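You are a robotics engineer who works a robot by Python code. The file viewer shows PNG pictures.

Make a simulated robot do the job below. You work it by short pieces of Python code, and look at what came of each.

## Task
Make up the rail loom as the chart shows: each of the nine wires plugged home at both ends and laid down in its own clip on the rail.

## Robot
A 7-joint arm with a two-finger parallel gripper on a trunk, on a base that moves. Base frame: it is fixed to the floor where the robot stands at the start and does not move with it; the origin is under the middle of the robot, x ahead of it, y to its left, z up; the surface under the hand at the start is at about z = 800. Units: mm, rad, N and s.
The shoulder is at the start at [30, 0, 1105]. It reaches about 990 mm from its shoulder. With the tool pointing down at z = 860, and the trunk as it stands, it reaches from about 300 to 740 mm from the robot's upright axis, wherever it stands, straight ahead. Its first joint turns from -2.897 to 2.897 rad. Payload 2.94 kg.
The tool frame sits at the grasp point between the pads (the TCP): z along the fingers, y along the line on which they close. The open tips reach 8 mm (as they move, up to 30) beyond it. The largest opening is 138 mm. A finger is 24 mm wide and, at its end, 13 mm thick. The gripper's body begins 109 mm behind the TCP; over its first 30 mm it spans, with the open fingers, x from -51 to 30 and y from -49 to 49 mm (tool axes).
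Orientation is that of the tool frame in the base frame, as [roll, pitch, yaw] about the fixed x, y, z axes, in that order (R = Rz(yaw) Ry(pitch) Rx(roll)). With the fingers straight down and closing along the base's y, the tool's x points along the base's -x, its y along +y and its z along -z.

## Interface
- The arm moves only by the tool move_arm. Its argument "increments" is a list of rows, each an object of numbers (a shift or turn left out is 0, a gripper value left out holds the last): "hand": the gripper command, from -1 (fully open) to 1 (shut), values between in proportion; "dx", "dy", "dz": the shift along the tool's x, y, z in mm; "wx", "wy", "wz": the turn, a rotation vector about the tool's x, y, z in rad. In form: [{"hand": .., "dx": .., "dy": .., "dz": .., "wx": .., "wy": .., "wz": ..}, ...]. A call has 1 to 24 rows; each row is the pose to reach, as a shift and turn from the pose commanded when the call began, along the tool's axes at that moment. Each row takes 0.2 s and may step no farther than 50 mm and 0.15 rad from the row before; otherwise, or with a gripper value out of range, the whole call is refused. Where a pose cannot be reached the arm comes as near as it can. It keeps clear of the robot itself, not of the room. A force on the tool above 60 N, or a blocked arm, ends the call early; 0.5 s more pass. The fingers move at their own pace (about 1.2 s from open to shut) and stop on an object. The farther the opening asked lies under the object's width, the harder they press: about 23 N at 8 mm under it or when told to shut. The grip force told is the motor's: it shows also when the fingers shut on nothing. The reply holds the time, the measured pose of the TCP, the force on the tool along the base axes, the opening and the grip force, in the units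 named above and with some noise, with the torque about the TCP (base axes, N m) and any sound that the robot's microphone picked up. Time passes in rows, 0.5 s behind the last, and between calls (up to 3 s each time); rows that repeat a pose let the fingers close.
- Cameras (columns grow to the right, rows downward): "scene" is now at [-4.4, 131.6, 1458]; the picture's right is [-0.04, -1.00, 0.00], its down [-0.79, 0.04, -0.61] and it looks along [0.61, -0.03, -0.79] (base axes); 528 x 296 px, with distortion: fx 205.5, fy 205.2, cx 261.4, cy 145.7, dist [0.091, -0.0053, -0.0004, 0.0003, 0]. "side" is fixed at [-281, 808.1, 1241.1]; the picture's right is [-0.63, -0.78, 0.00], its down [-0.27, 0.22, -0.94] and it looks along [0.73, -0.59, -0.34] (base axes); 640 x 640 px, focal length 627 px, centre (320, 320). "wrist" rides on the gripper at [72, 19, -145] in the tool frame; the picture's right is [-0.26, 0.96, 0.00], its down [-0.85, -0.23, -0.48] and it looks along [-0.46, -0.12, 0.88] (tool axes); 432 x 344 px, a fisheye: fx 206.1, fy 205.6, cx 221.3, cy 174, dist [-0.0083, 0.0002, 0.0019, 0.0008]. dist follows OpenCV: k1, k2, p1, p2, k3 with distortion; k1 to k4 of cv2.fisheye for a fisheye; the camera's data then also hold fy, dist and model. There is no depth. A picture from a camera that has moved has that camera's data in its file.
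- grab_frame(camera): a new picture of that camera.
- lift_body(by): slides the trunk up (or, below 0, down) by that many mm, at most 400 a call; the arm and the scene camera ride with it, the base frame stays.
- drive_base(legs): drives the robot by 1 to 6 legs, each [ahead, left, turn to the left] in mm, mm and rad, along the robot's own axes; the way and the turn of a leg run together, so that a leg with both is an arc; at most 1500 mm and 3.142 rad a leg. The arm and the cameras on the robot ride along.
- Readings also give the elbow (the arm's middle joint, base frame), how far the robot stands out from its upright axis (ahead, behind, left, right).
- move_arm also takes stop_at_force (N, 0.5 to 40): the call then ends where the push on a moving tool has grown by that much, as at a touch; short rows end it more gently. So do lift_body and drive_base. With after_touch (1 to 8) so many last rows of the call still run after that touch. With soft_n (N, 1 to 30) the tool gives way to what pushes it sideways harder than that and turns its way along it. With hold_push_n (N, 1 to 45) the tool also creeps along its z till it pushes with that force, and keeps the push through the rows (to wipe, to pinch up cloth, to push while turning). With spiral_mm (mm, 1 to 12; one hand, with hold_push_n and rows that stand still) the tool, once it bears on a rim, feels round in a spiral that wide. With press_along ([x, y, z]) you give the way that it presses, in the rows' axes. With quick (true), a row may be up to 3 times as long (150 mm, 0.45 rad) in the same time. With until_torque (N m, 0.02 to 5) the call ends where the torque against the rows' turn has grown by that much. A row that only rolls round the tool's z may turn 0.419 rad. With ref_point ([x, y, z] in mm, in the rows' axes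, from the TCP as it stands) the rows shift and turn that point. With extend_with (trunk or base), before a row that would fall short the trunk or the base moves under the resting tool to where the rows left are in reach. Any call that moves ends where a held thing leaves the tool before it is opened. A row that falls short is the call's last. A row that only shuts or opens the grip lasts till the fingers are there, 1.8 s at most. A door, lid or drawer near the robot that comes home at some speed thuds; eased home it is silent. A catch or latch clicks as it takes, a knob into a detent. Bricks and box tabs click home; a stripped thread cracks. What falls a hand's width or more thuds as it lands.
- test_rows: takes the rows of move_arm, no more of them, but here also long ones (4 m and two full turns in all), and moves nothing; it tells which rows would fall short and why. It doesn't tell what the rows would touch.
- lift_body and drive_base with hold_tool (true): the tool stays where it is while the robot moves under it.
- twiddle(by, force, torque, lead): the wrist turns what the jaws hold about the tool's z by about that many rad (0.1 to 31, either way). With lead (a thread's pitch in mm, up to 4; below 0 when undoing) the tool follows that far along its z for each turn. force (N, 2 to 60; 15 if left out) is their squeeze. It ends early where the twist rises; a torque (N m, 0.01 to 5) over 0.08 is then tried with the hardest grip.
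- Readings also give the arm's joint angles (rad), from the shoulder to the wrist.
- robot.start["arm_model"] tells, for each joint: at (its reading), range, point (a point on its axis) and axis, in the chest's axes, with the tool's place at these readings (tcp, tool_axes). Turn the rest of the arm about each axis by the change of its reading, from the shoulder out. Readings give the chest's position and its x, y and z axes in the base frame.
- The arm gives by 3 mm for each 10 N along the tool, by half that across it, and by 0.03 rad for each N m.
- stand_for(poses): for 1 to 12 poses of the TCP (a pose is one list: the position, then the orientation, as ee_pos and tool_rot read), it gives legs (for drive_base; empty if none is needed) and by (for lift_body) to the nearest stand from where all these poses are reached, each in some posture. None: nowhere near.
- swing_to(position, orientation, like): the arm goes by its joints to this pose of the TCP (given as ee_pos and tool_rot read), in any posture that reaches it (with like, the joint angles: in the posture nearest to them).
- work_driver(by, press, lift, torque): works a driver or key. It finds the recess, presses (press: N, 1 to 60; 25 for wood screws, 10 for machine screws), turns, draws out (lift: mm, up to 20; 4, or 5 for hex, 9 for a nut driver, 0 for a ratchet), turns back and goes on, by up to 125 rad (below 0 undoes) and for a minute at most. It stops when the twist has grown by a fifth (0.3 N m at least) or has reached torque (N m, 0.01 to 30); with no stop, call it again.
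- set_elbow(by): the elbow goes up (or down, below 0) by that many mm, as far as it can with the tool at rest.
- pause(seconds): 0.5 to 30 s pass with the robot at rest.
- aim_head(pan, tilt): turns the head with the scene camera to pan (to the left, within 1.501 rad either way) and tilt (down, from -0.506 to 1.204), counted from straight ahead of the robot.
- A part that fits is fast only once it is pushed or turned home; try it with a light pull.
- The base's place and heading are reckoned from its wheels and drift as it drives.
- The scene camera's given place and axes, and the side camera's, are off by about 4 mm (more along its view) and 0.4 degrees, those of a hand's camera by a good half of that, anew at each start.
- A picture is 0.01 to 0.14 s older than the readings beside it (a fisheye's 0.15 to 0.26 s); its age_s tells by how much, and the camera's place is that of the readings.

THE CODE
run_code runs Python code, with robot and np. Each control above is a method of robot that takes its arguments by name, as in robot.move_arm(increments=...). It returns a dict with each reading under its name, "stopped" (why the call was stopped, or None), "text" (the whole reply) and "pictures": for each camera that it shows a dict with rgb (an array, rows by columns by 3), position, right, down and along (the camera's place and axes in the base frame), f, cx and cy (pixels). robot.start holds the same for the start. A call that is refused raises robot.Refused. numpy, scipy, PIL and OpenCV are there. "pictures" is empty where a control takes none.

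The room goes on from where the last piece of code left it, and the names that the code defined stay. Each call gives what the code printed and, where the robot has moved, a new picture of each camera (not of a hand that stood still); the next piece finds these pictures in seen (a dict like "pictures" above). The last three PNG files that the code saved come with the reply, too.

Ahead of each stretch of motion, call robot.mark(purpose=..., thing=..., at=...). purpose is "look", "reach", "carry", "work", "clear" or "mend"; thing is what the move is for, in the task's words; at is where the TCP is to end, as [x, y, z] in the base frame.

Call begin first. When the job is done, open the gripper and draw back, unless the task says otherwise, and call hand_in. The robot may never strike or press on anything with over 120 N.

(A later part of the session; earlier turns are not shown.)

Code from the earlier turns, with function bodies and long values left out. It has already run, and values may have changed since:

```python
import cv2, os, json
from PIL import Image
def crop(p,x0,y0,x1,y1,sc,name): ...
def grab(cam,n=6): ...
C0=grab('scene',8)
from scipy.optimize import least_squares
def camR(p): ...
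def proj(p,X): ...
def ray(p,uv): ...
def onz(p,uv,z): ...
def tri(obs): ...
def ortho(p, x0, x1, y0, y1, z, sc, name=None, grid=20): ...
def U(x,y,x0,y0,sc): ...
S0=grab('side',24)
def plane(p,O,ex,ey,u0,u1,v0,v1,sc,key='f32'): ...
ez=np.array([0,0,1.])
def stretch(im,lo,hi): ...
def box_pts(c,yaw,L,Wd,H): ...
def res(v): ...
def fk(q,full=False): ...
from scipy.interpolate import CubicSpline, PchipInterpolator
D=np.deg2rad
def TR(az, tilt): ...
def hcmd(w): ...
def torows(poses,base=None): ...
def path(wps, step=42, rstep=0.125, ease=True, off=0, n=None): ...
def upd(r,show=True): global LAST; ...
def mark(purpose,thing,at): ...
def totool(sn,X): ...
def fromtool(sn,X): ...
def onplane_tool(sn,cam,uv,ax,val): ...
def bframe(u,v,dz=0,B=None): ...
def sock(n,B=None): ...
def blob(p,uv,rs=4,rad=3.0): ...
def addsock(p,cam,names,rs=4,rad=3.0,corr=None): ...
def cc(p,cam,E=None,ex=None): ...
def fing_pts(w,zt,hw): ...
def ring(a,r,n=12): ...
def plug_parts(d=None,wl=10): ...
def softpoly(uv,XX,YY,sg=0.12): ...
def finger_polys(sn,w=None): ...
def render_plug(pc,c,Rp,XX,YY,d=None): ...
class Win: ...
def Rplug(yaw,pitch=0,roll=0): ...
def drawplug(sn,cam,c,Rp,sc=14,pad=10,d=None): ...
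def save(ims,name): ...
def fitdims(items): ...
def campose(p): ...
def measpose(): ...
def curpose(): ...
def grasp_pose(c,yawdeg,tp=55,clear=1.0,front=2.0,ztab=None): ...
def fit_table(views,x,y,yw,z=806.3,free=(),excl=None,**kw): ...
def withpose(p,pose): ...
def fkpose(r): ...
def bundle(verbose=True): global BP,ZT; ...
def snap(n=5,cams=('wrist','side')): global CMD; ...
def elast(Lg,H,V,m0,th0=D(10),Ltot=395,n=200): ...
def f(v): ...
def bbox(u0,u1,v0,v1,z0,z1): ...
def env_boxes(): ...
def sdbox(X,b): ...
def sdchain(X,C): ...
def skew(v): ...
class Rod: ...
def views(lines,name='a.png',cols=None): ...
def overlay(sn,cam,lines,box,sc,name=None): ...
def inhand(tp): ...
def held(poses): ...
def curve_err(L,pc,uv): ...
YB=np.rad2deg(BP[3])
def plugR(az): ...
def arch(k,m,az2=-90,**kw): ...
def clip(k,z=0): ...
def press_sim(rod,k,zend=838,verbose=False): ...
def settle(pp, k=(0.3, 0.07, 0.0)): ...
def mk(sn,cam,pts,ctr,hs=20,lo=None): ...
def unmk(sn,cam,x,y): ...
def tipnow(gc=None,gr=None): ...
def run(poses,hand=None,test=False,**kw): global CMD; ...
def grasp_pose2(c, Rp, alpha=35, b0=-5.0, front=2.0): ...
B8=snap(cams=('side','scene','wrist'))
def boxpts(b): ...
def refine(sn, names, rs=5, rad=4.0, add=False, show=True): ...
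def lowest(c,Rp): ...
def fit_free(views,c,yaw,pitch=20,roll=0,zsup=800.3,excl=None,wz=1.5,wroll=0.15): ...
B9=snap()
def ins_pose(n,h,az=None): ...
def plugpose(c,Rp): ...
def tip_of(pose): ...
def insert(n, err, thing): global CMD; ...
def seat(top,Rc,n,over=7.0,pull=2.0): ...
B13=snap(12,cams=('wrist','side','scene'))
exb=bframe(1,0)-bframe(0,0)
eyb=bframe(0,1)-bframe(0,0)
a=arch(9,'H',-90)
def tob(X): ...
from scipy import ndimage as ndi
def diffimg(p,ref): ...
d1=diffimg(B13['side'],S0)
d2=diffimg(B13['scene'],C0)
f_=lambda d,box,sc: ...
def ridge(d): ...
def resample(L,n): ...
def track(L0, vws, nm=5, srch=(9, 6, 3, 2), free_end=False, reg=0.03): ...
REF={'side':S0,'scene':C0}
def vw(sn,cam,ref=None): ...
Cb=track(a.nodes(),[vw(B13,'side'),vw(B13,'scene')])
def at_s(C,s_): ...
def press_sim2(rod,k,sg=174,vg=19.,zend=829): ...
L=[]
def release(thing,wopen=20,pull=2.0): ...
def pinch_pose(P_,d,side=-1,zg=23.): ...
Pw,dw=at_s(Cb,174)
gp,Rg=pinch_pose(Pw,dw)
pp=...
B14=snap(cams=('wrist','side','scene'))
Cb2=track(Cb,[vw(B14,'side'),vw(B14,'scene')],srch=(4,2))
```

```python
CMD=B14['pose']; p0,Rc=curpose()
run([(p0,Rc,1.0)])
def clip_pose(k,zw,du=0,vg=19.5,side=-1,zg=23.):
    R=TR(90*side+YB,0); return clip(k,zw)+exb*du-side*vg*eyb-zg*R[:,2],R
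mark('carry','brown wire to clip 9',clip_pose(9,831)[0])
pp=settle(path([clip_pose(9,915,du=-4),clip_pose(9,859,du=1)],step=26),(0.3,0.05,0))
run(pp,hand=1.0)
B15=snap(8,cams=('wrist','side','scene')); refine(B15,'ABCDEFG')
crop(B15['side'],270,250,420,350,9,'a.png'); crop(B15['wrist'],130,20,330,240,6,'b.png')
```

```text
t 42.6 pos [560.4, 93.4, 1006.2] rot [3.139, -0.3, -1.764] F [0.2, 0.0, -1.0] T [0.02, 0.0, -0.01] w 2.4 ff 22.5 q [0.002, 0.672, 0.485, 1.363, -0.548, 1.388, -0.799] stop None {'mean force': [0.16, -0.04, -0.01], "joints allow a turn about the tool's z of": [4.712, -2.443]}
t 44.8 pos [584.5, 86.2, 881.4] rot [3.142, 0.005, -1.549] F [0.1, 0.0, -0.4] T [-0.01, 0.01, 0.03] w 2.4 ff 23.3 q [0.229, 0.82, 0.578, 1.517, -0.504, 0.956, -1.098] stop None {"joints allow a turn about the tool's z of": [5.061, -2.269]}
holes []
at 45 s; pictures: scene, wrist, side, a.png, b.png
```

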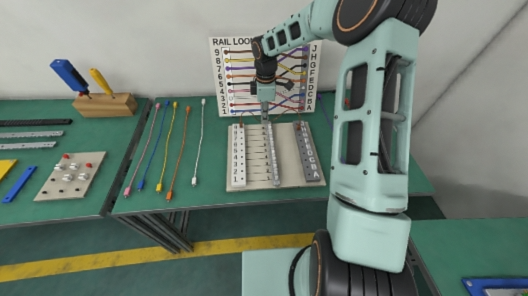

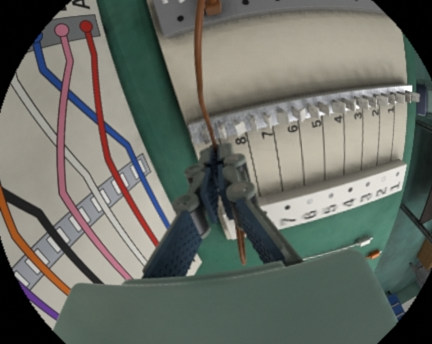

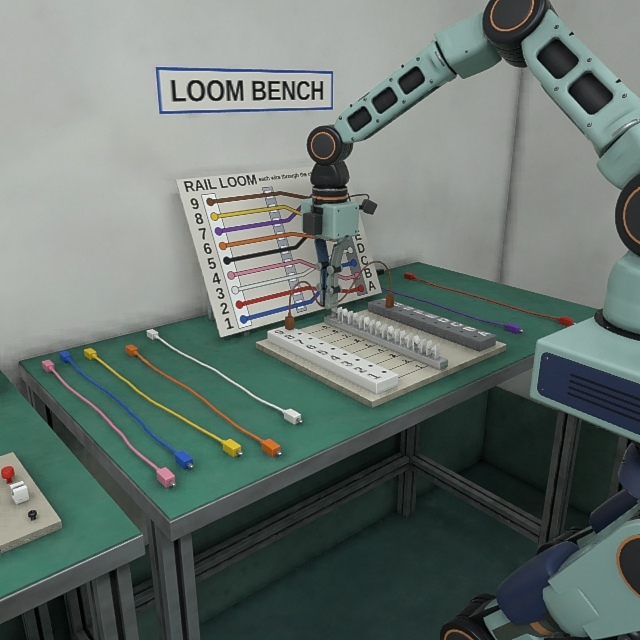

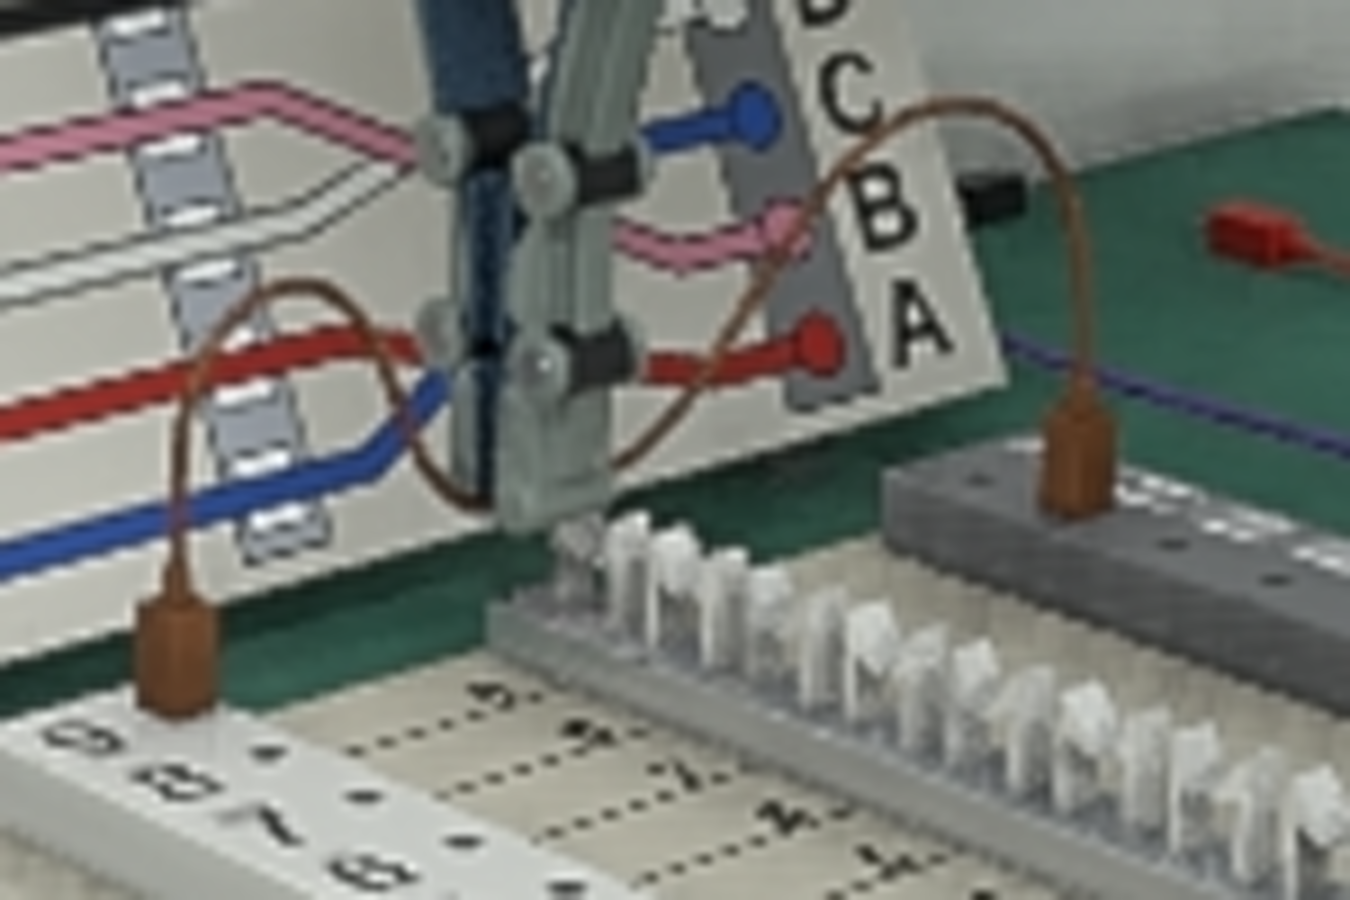

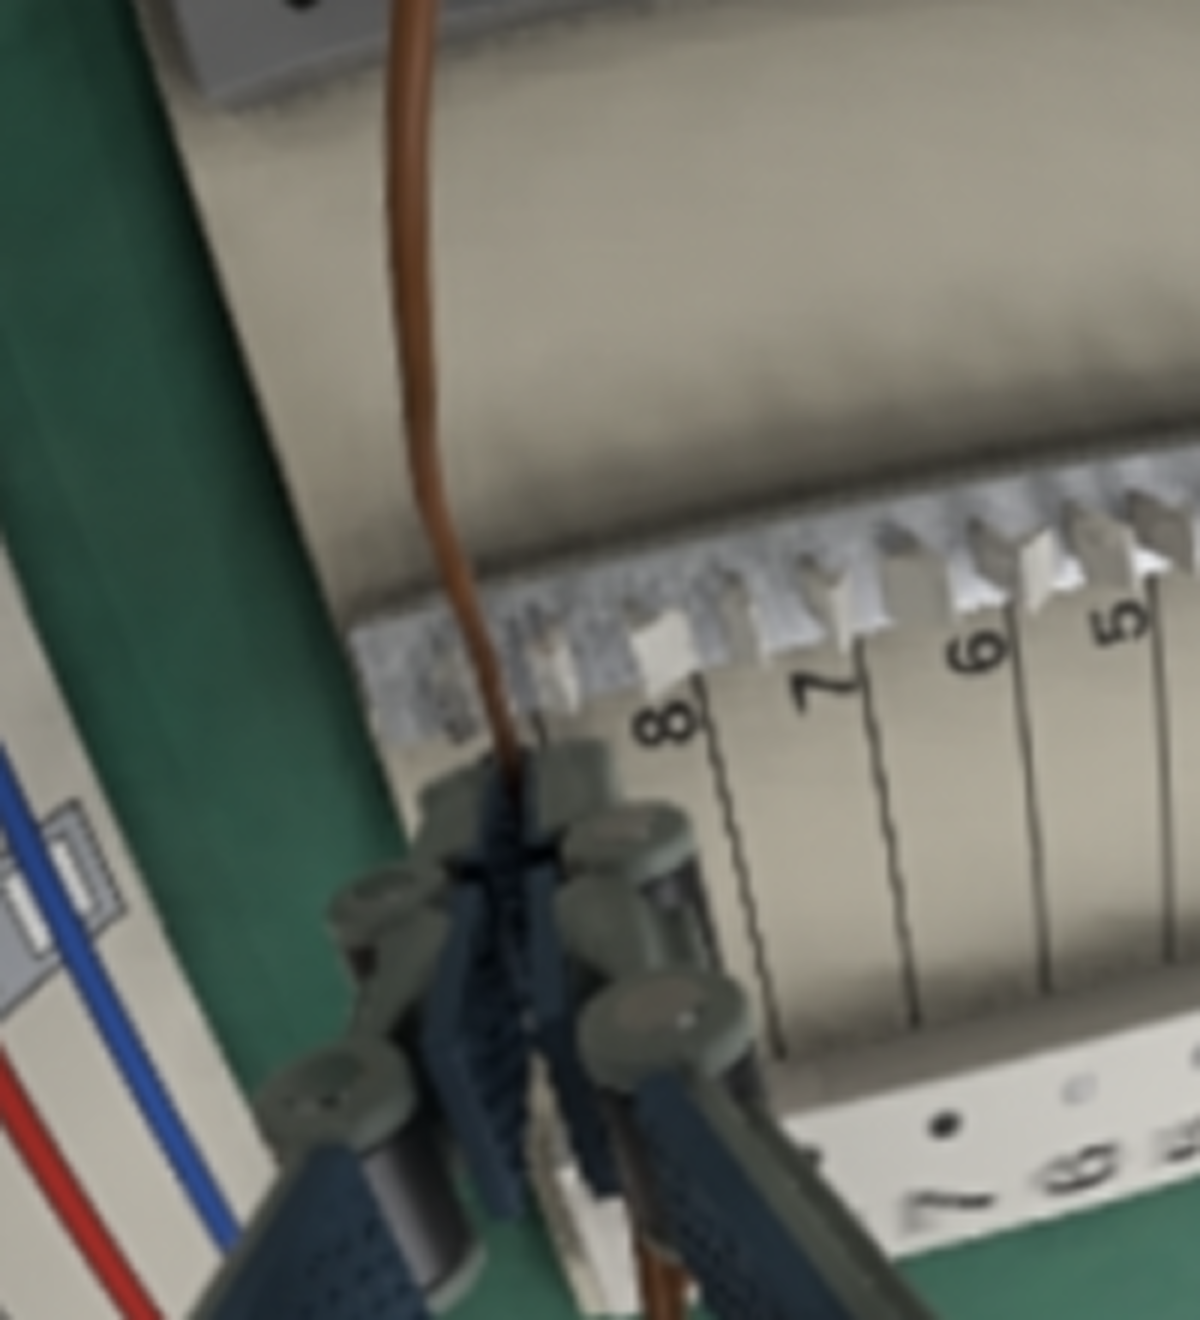

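```python
refine(B15,'123457GJ',add=True)
print('hand in board frame',tob(B15['pose'][0]),'cmd',tob(CMD[0]))
def rect(sn,k,z,u0=-25,u1=110,v0=-25,v1=35,sc=10,lo=60,hi=200,cam='wrist'):
    im=stretch(plane(cc(sn[cam],cam),clip(k,z),exb,eyb,u0,u1,v0,v1,sc),lo,hi).copy()
    for u in range(-300,300,30):
        if u0<u<u1:
            for du in (-8.5,0,8.5):
                for v in (-6,6): cv2.drawMarker(im,(int((u+du-u0)*sc),int((v1-v)*sc)),(255,0,0),cv2.MARKER_CROSS,6,1)
    return im
Image.fromarray(np.vstack([rect(B15,9,z,-110,25,-18,22) for z in (850,842,825)])).save('a.png')
Image.fromarray(np.vstack([rect(B14,9,z,-255,25,-18,18,5.5) for z in (850,842,825)])).save('b.png')
```

```text
holes [('3', [-0.8, 1.5]), ('4', [-0.6, 1.2]), ('7', [-0.8, 1.2]), ('J', [-0.1, 1.9])]
pose corr [-0.82 -1.63  0.23 -1.16 -0.28  1.42]
hand in board frame [240.19  18.75 881.63] cmd [241.   19.5 882. ]
at 45 s; pictures: a.png, b.png
```

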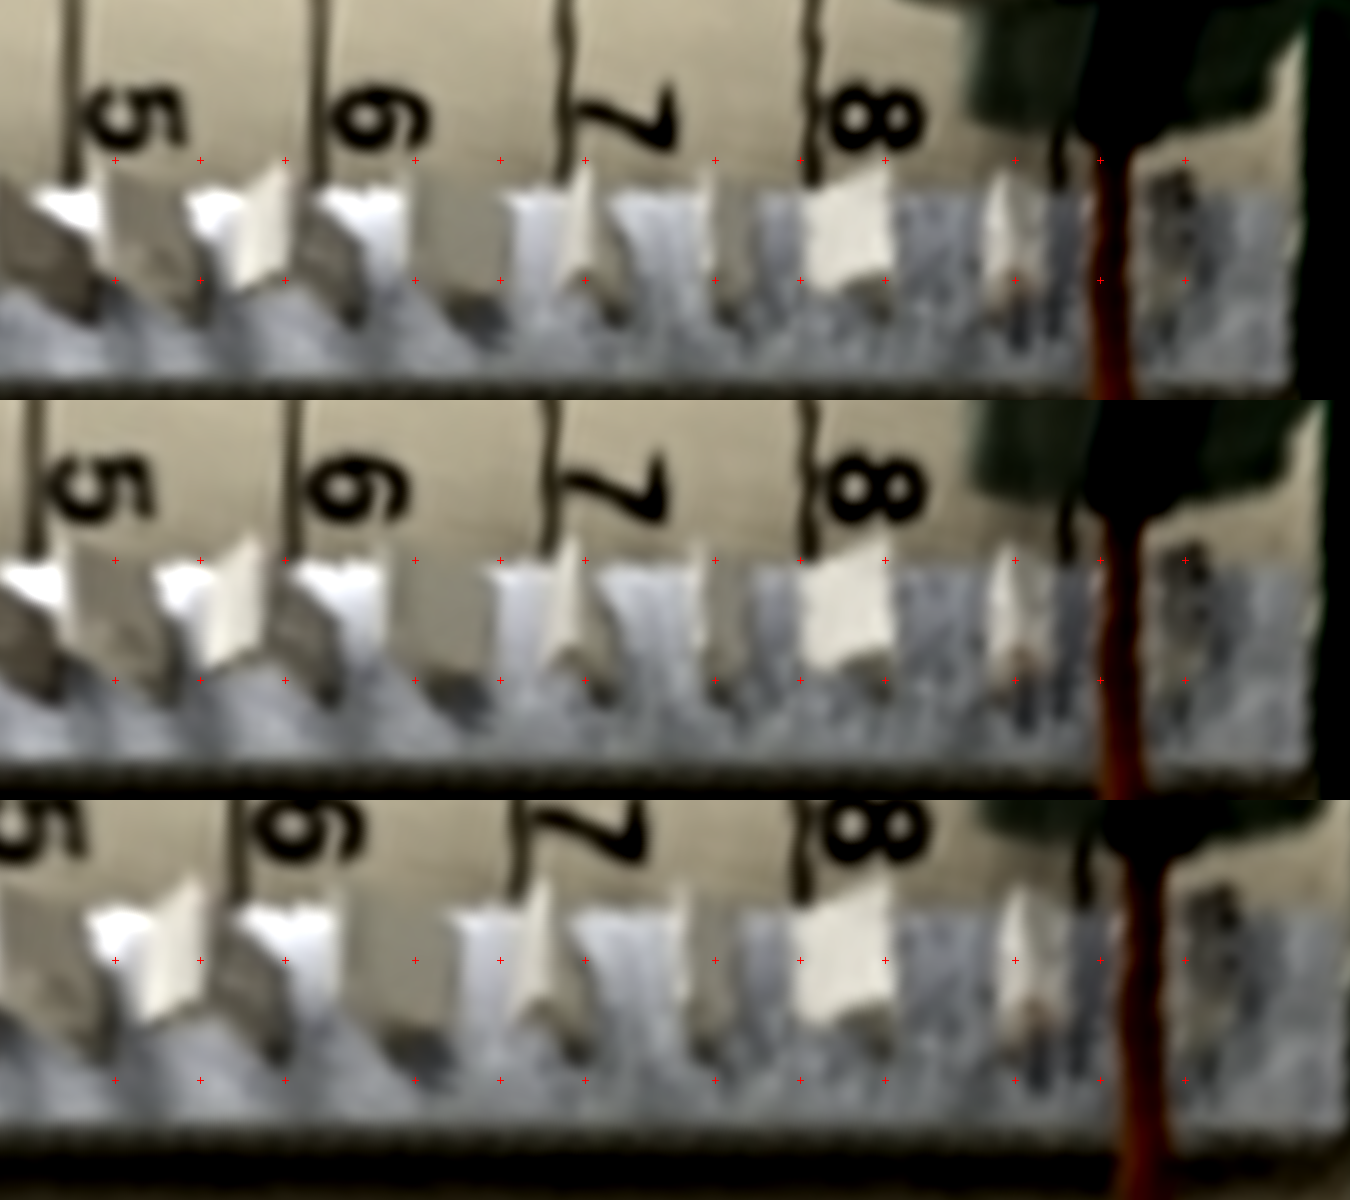

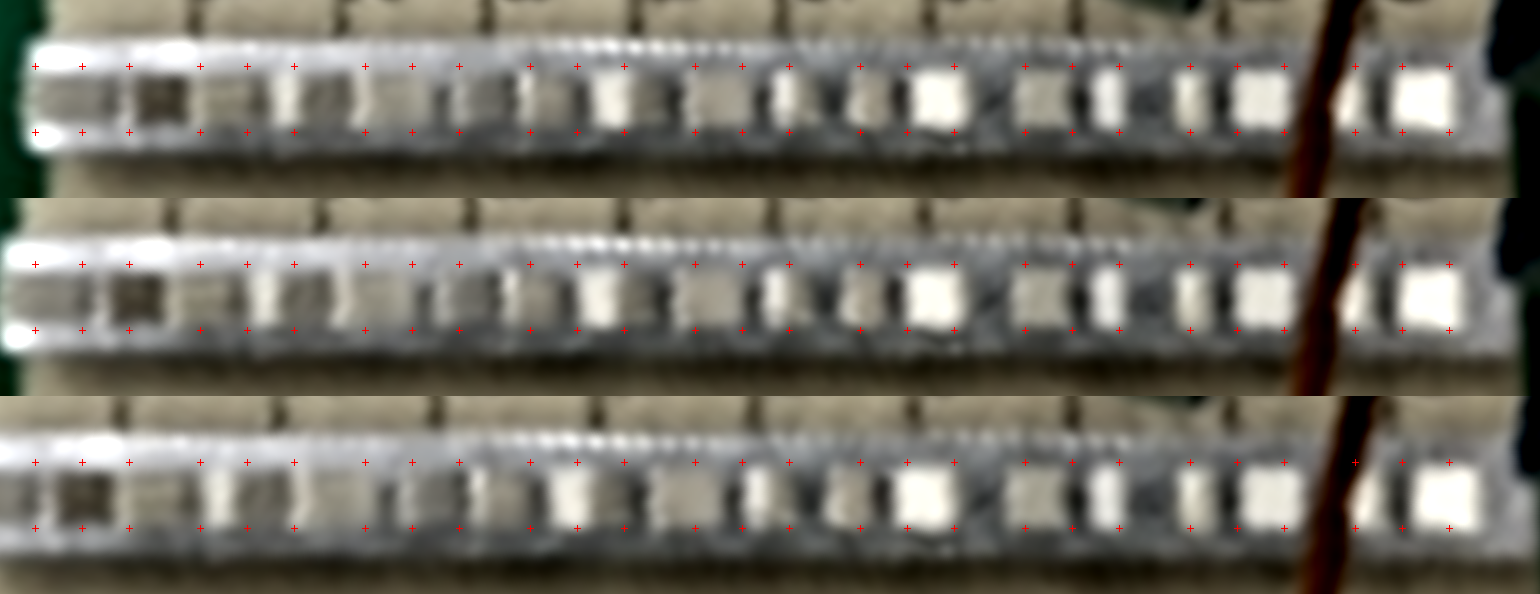

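```python
CMD=B15['pose']
mark('work','brown wire into clip 9',clip_pose(9,833,du=-3.2,vg=20.3)[0])
r=run([clip_pose(9,z,du=-3.2,vg=20.3) for z in (855,850,845,841,837,834,833,833)],hand=1.0,stop_at_force=6)
B16=snap(8,cams=('wrist','side','scene')); refine(B16,'123457GJ',add=True); print('hand in board frame',tob(B16['pose'][0]),'cmd',tob(CMD[0]))
crop(B16['side'],300,280,380,340,14,'a.png'); crop(B16['wrist'],170,90,290,190,10,'b.png')
```

```text
t 46.6 pos [580.8, 87.5, 856.6] rot [3.141, 0.006, -1.546] F [-0.3, -1.0, 0.0] T [-0.01, -0.03, -0.04] w 2.4 ff 23.7 q [0.215, 0.852, 0.557, 1.536, -0.524, 0.904, -1.079] stop None {"joints allow a turn about the tool's z of": [5.061, -2.269]}
holes [('1', [0.4, -0.2]), ('4', [0.2, 0.1]), ('5', [0.2, 0.1]), ('7', [0.0, 0.2])]
pose corr [-0.23  0.28 -0.55 -0.33 -0.58 -1.27]
hand in board frame [237.16  22.03 856.05] cmd [236.8  20.3 856. ]
at 47 s; pictures: scene, wrist, side, a.png, b.png
```

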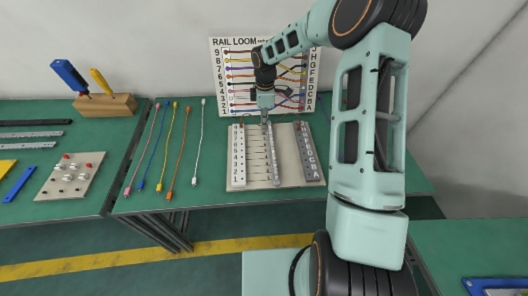

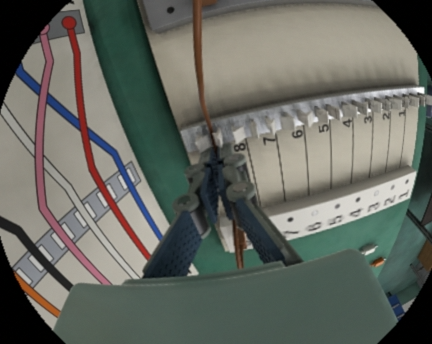

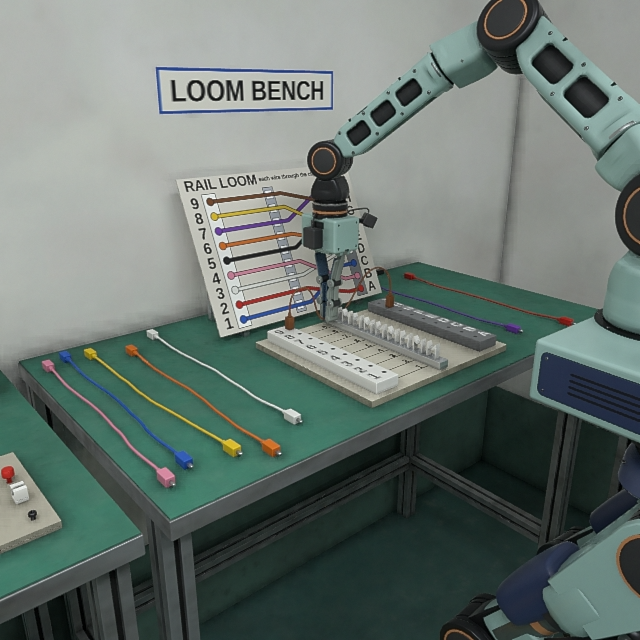

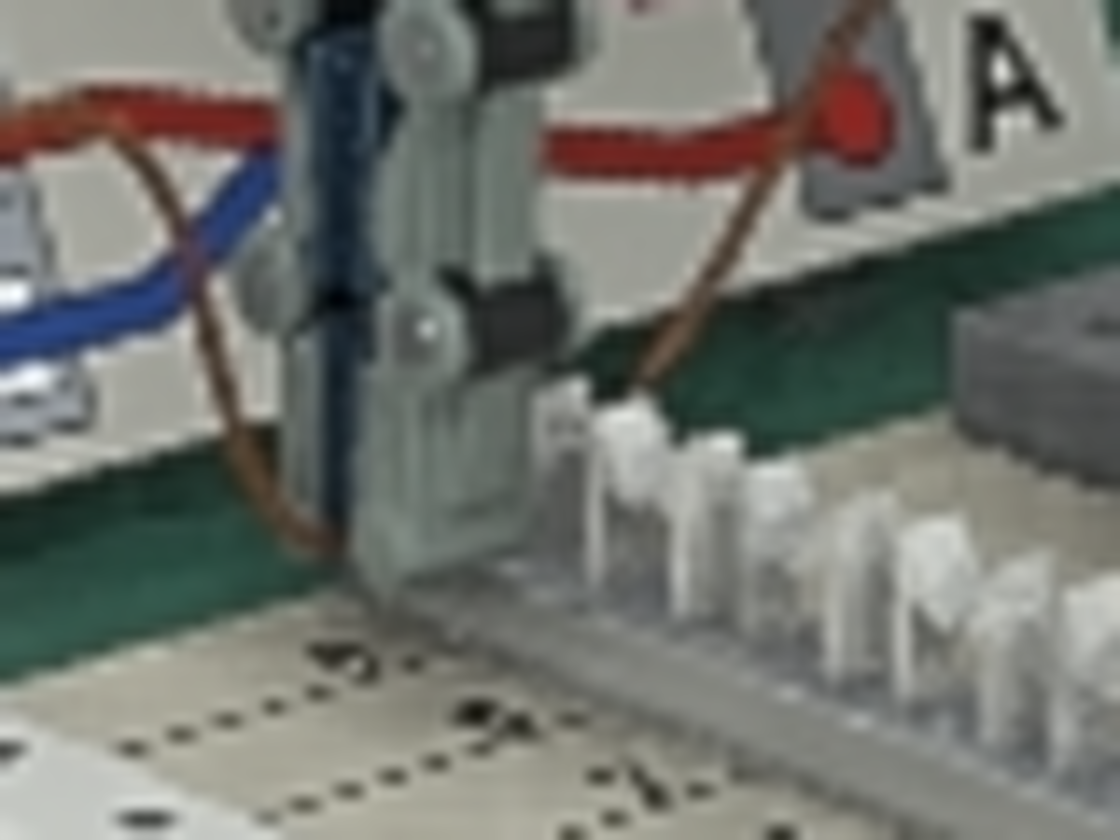

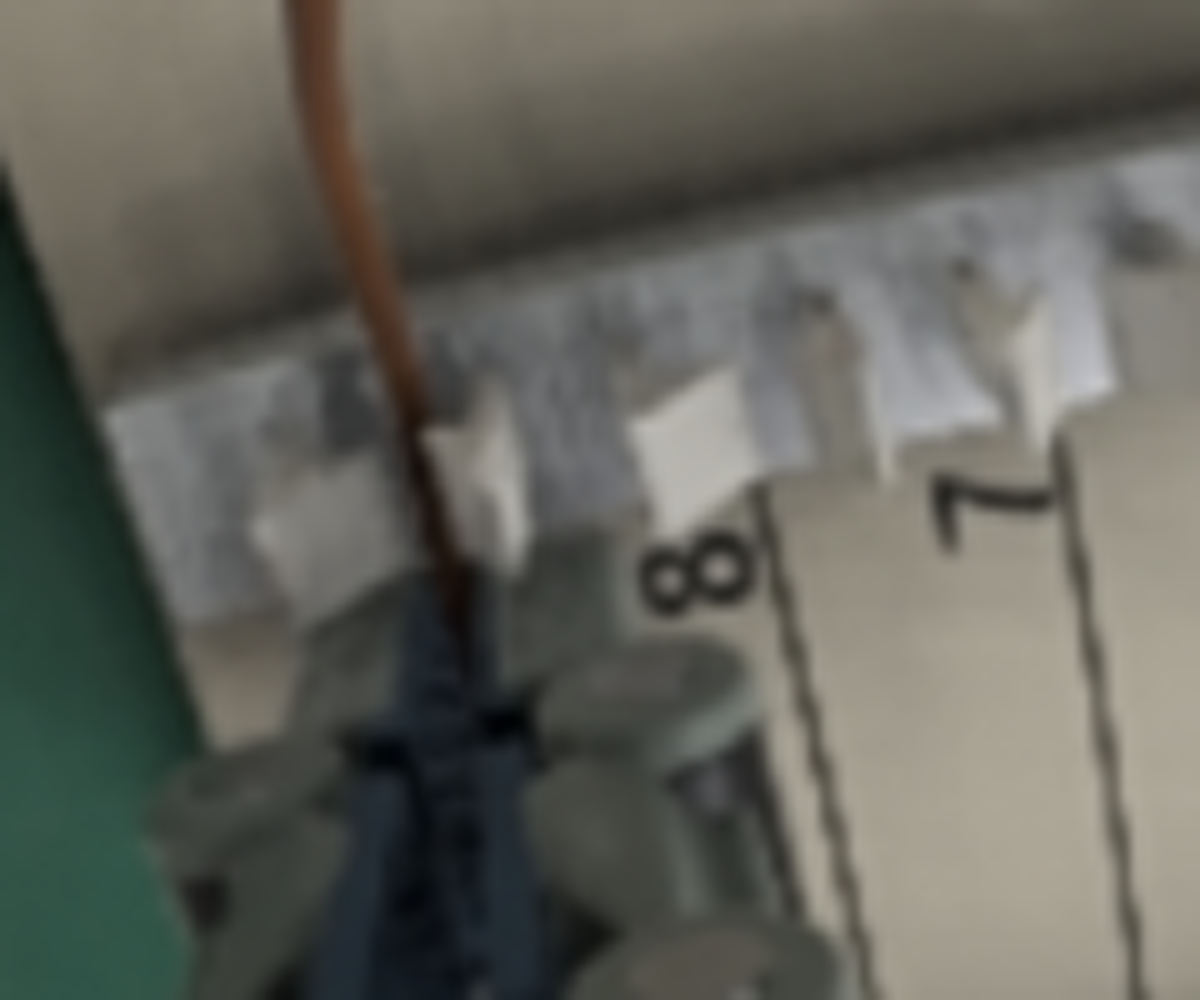

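```python
r=run([clip_pose(9,832,du=du,vg=19.3) for du in (-2,1,3.5,3.5)],hand=1.0,stop_at_force=6)
B17=snap(8,cams=('wrist','side')); refine(B17,'123457GJ',add=True); print('hand in board frame',tob(B17['pose'][0]),'cmd',tob(CMD[0]))
crop(B17['wrist'],170,90,290,190,10,'b.png')
```

```text
t 47.6 pos [586.4, 85.8, 854.6] rot [3.139, 0.005, -1.548] F [0.0, -0.6, -0.9] T [0.0, 0.02, 0.04] w 2.4 ff 22.4 q [0.213, 0.867, 0.553, 1.508, -0.524, 0.918, -1.089] stop None {"joints allow a turn about the tool's z of": [5.061, -2.269]}
holes [('1', [0.3, -0.1]), ('2', [0.3, -0.2]), ('4', [0.2, -0.2]), ('5', [0.2, -0.3]), ('7', [0.2, -0.4])]
pose corr [ 0.27  0.39  0.1   0.16 -1.21  0.29]
hand in board frame [243.22  20.31 854.7 ] cmd [243.5  19.3 855. ]
at 48 s; pictures: scene, wrist, side, b.png
```

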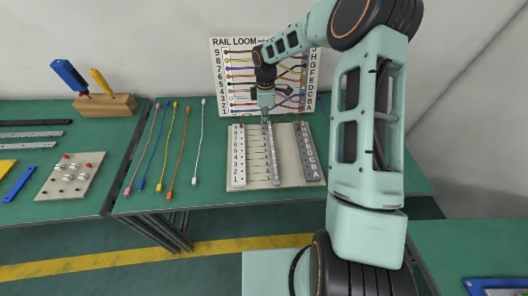

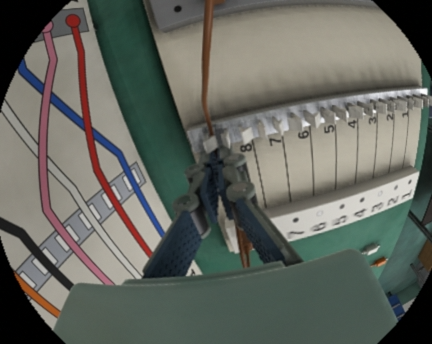

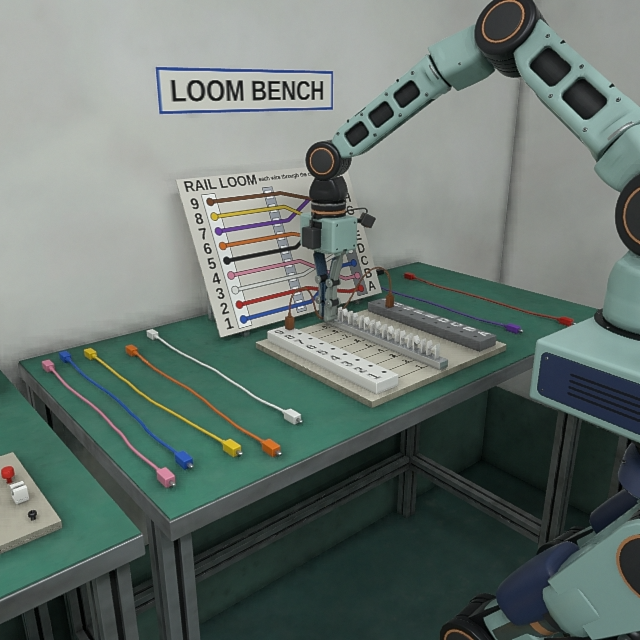

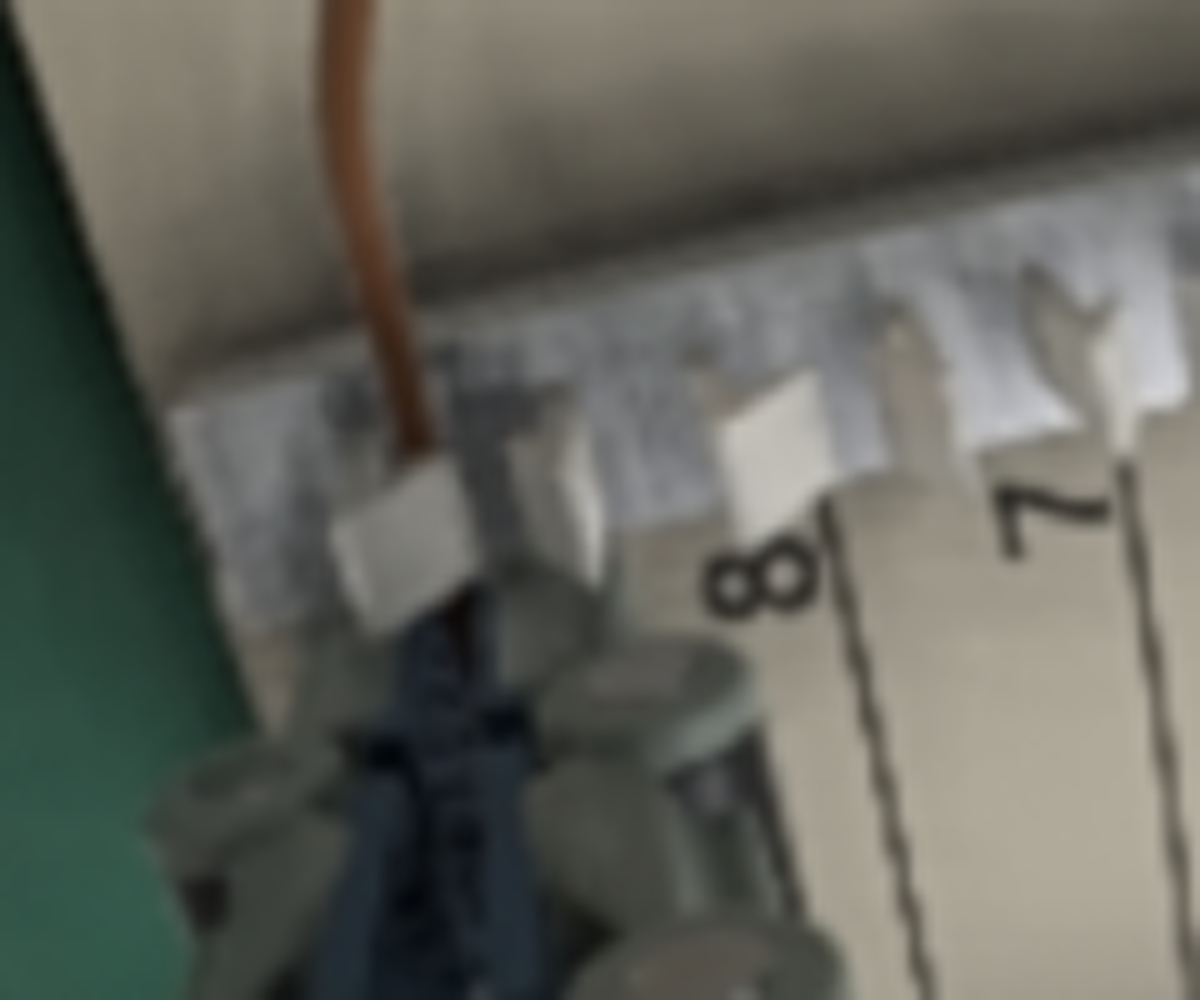

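```python
mark('clear','brown wire in clip 9',clip_pose(9,935,du=0,vg=20)[0])
P_=lambda z,w,du=3.5: clip_pose(9,z,du=du,vg=19.8)+(hcmd(w),)
run([P_(832,8),P_(832,8),P_(833,8),P_(840,9),P_(855,11),P_(880,14),P_(910,18,2),P_(930,21,0),P_(935,21,0)])
B18=snap(8,cams=('wrist','side','scene')); refine(B18,'123457ABCDEFG')
crop(B18['side'],270,260,420,350,9,'a.png'); crop(B18['wrist'],130,40,300,240,6,'b.png')
```

```text
t 50.0 pos [584.3, 87.2, 957.8] rot [-3.138, 0.005, -1.545] F [0.0, -0.4, 0.4] T [0.01, 0.02, 0.0] w 20.6 ff 0.1 q [0.25, 0.712, 0.618, 1.466, -0.435, 1.096, -1.143] stop None {"joints allow a turn about the tool's z of": [5.061, -2.094]}
holes [('2', [1.1, 0.7]), ('3', [0.9, 0.8]), ('7', [0.5, 0.9]), ('A', [1.0, -0.3]), ('E', [0.7, -0.1]), ('F', [0.3, -0.1]), ('G', [0.2, 0.1])]
pose corr [-0.15 -0.47 -1.79 -0.75 -3.19 -1.59]
at 50 s; pictures: scene, wrist, side, a.png, b.png
```

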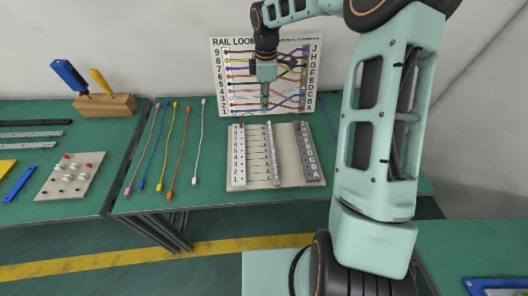

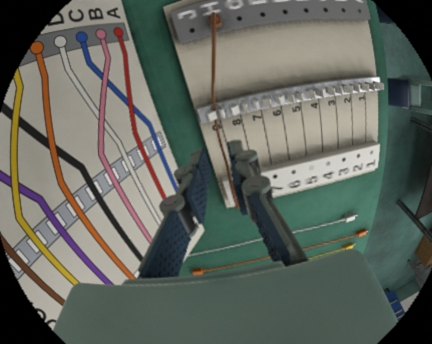

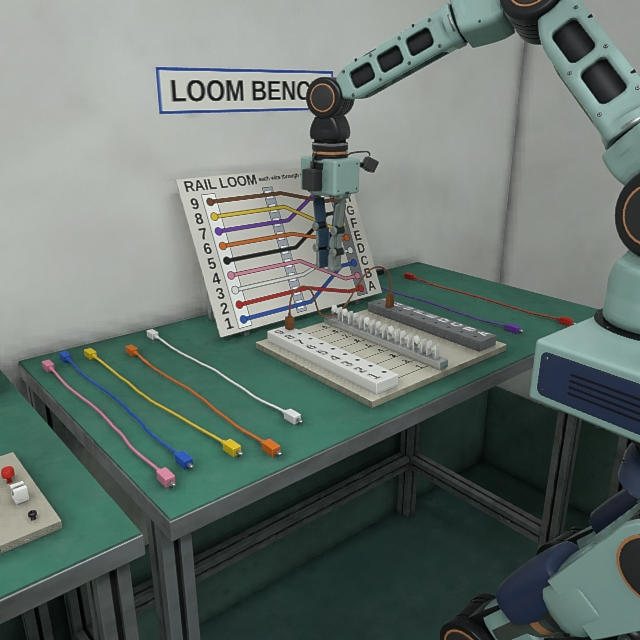

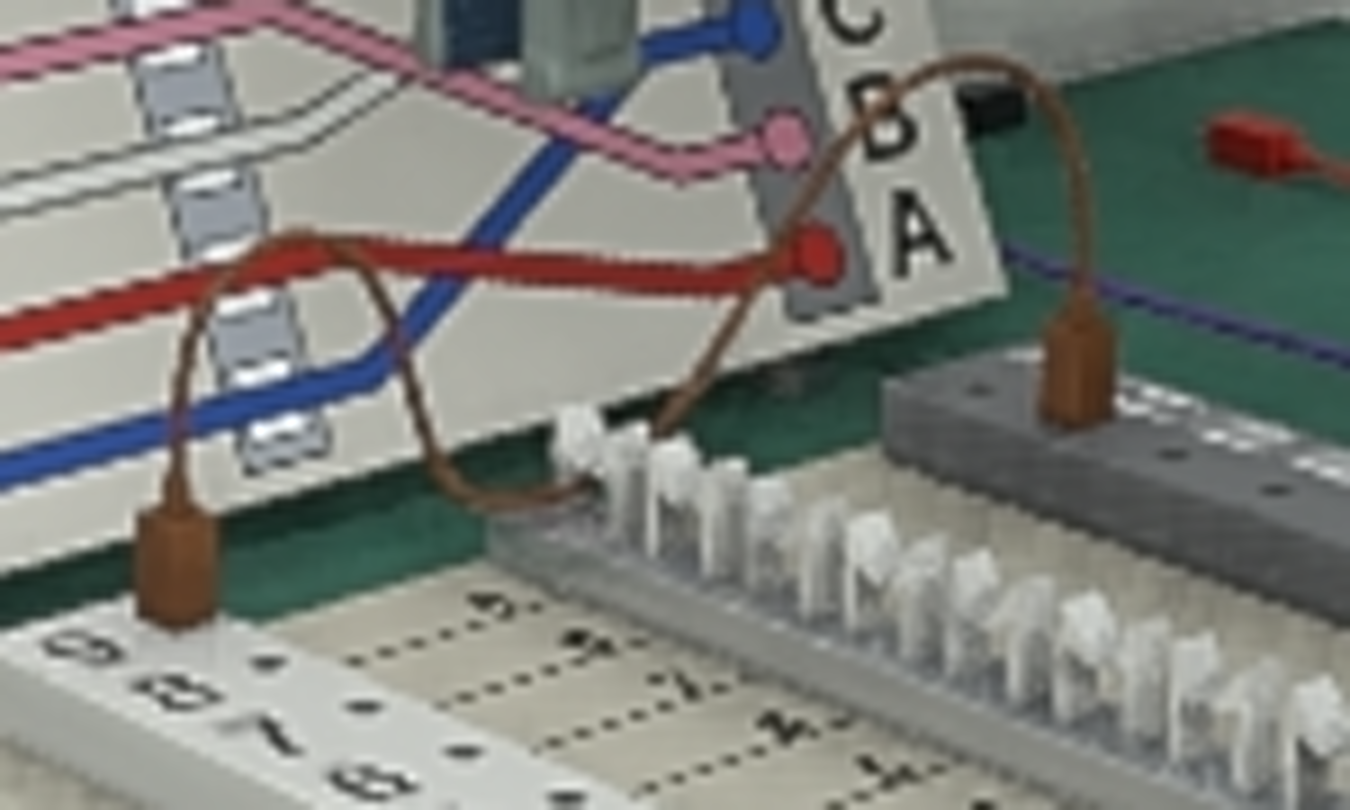

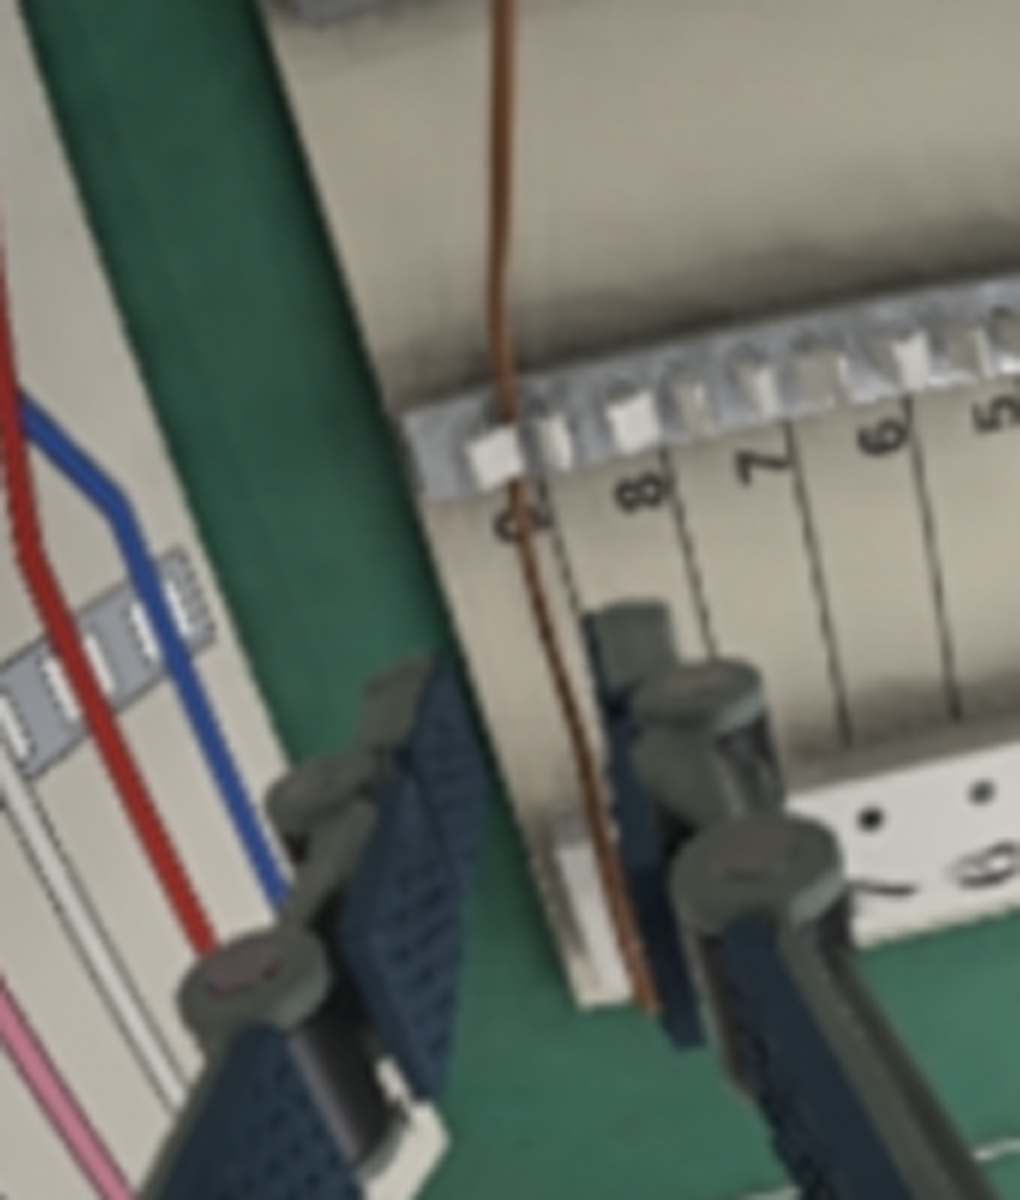

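```python
a2=arch(9,'H',-90); press_sim2(a2,9,zend=834)
L0=a2.nodes().copy(); L0[:,0]=np.interp(L0[:,1],[-50,60,90,181],[556,585,585,581])
Cm=track(L0,[vw(B18,'side'),vw(B18,'scene')],nm=9,srch=(6,4,2,2))
T_=np.array([tob(x) for x in Cm]); print(T_[18:40:2].T)
B18s=grab('side',16)
im=stretch(plane(cc(B18s,'side'),clip(9,812)+exb*3,eyb*-1,ez,-60,40,0,70,10),40,220).copy()
for z in (824,830,835,840,845,850):
    for v in (-5,5): cv2.drawMarker(im,(int((60-v)*10),int((70-(z-812))*10)),(255,0,0),cv2.MARKER_CROSS,6,1)
save([im,overlay(B18,'side',[Cm],(280,260,400,340),7)],'a.png')
Image.fromarray(np.vstack([rect(B18,9,z,-70,25,-25,25,12) for z in (840,)])).save('b.png')
```

```text
length 400 top 919, med res 0.06
[[242.29 242.98 243.61 243.85 243.17 242.29 240.73 237.04 233.21 229.63 226.09]
 [ 52.07  47.33  40.94  31.27  18.52   5.06  -7.57 -17.64 -25.01 -30.59 -35.91]
 [872.62 859.95 848.05 838.66 834.41 835.   839.5  847.7  858.37 870.18 882.12]]
at 50 s; pictures: a.png, b.png
```

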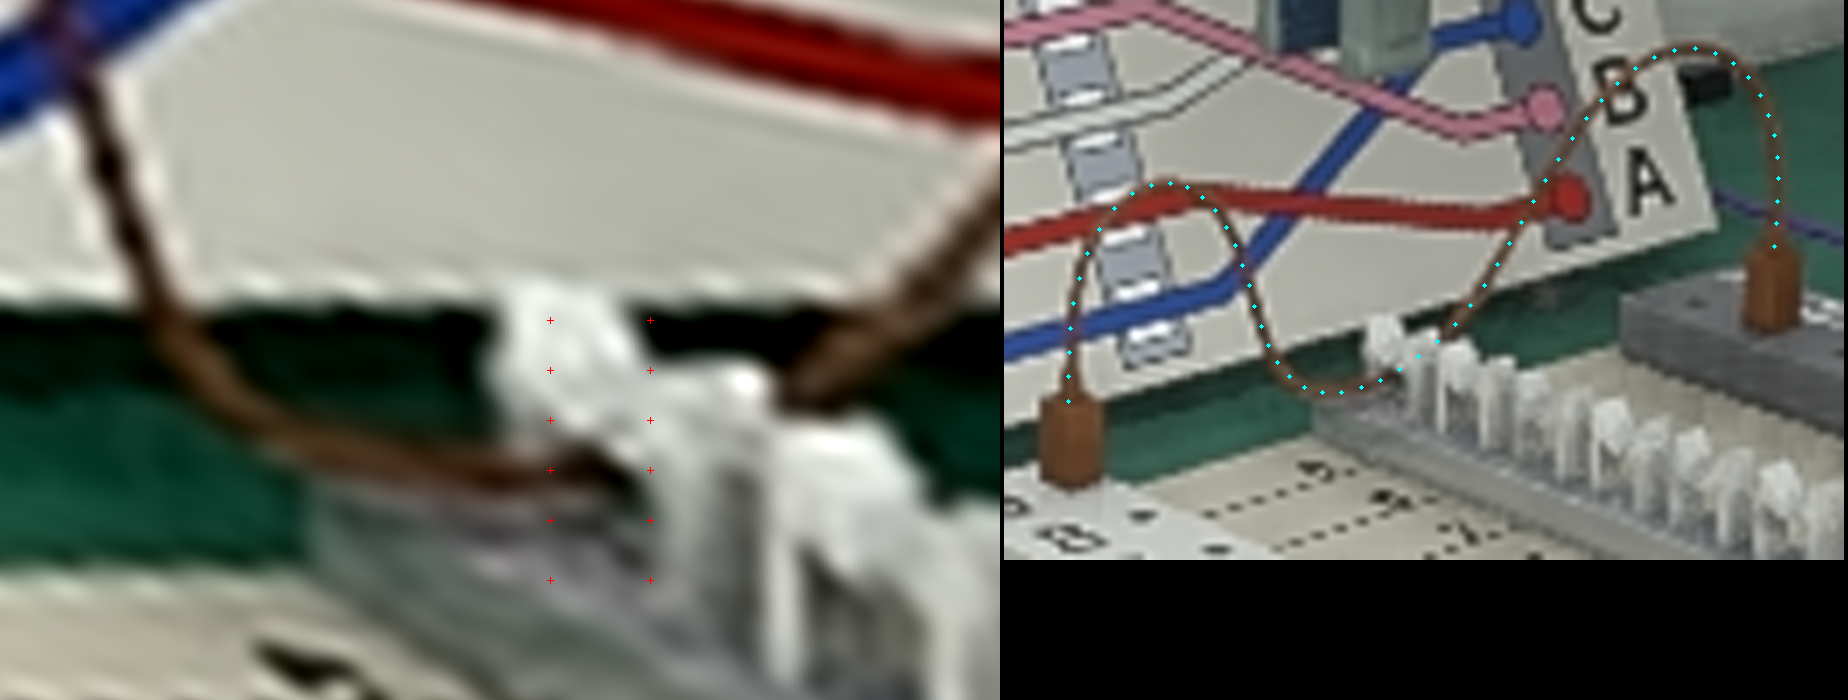

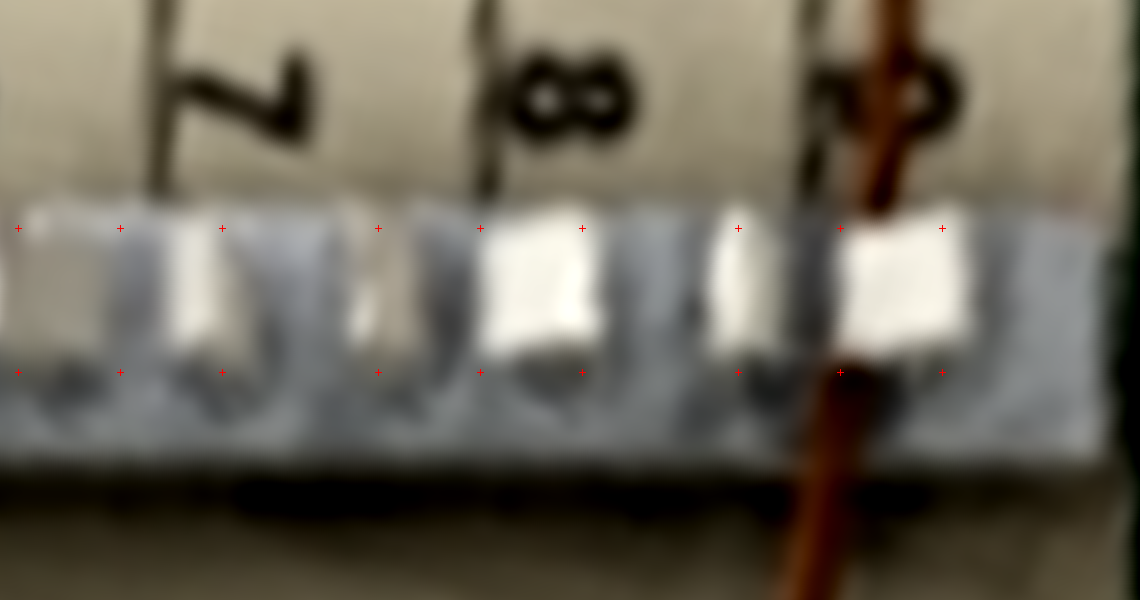

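```python
DONE={'brown':Cm}
def setcmd(sn):
    global CMD
    CMD=sn['pose']
cP,RP,ywP=fit_table([(B8,'wrist'),(B9,'wrist'),(B18,'side')],367.5,-198,np.pi)
def hover_for(g,R,up=32,back=12): return (g-R[:,2]*back+[0,0,up],R)
g,Rg=grasp_pose(cP,ywP,clear=1.5,front=2.4)
CMD=(0.5*(CMD[0]+measpose()[0]),CMD[1])
mark('reach','purple wire, near plug',g)
pp=settle(path([([500,-10,975],TR(240,15)),([420,-160,915],TR(195,45)),hover_for(g,Rg)],step=44,rstep=0.14),(0.25,0,0))
print(len(pp),run(pp,test=True)); run(pp,hand=hcmd(23))
sn=snap(); refine(sn,'ABCDEFG',add=True); print('cmd',CMD[0]-sn['pose'][0])
cP,RP,ywP=fit_table([(sn,'wrist')],cP[0],cP[1],D(ywP))
save([drawplug(sn,'wrist',cP,RP)],'a.png')
```

```text
plug [ 367.09 -198.71  806.3 ] yaw 181.0 pitch 0.0 roll 0.0 rms 4.3
17 every row is in reach
t 53.6 pos [397.2, -197.4, 866.0] rot [-3.139, -0.96, -3.131] F [-1.0, 0.0, -0.1] T [-0.02, 0.02, 0.0] w 22.3 ff 0.1 q [0.354, 1.122, 0.066, 1.183, -0.318, 1.773, -0.213] stop None {"joints allow a turn about the tool's z of": [4.014, -3.142]}
holes [('B', [-1.6, -0.5]), ('D', [-1.8, -0.5]), ('E', [-2.0, -1.0]), ('F', [-2.1, -1.1]), ('G', [-2.1, -1.3])]
pose corr [ 1.56  0.77  1.21  1.6  -3.05  0.48]
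cmd [-0.55 -1.54 -0.88]
plug [ 365.45 -198.63  806.3 ] yaw 181.3 pitch 0.0 roll 0.0 rms 3.1
at 54 s; pictures: scene, wrist, side, a.png
```

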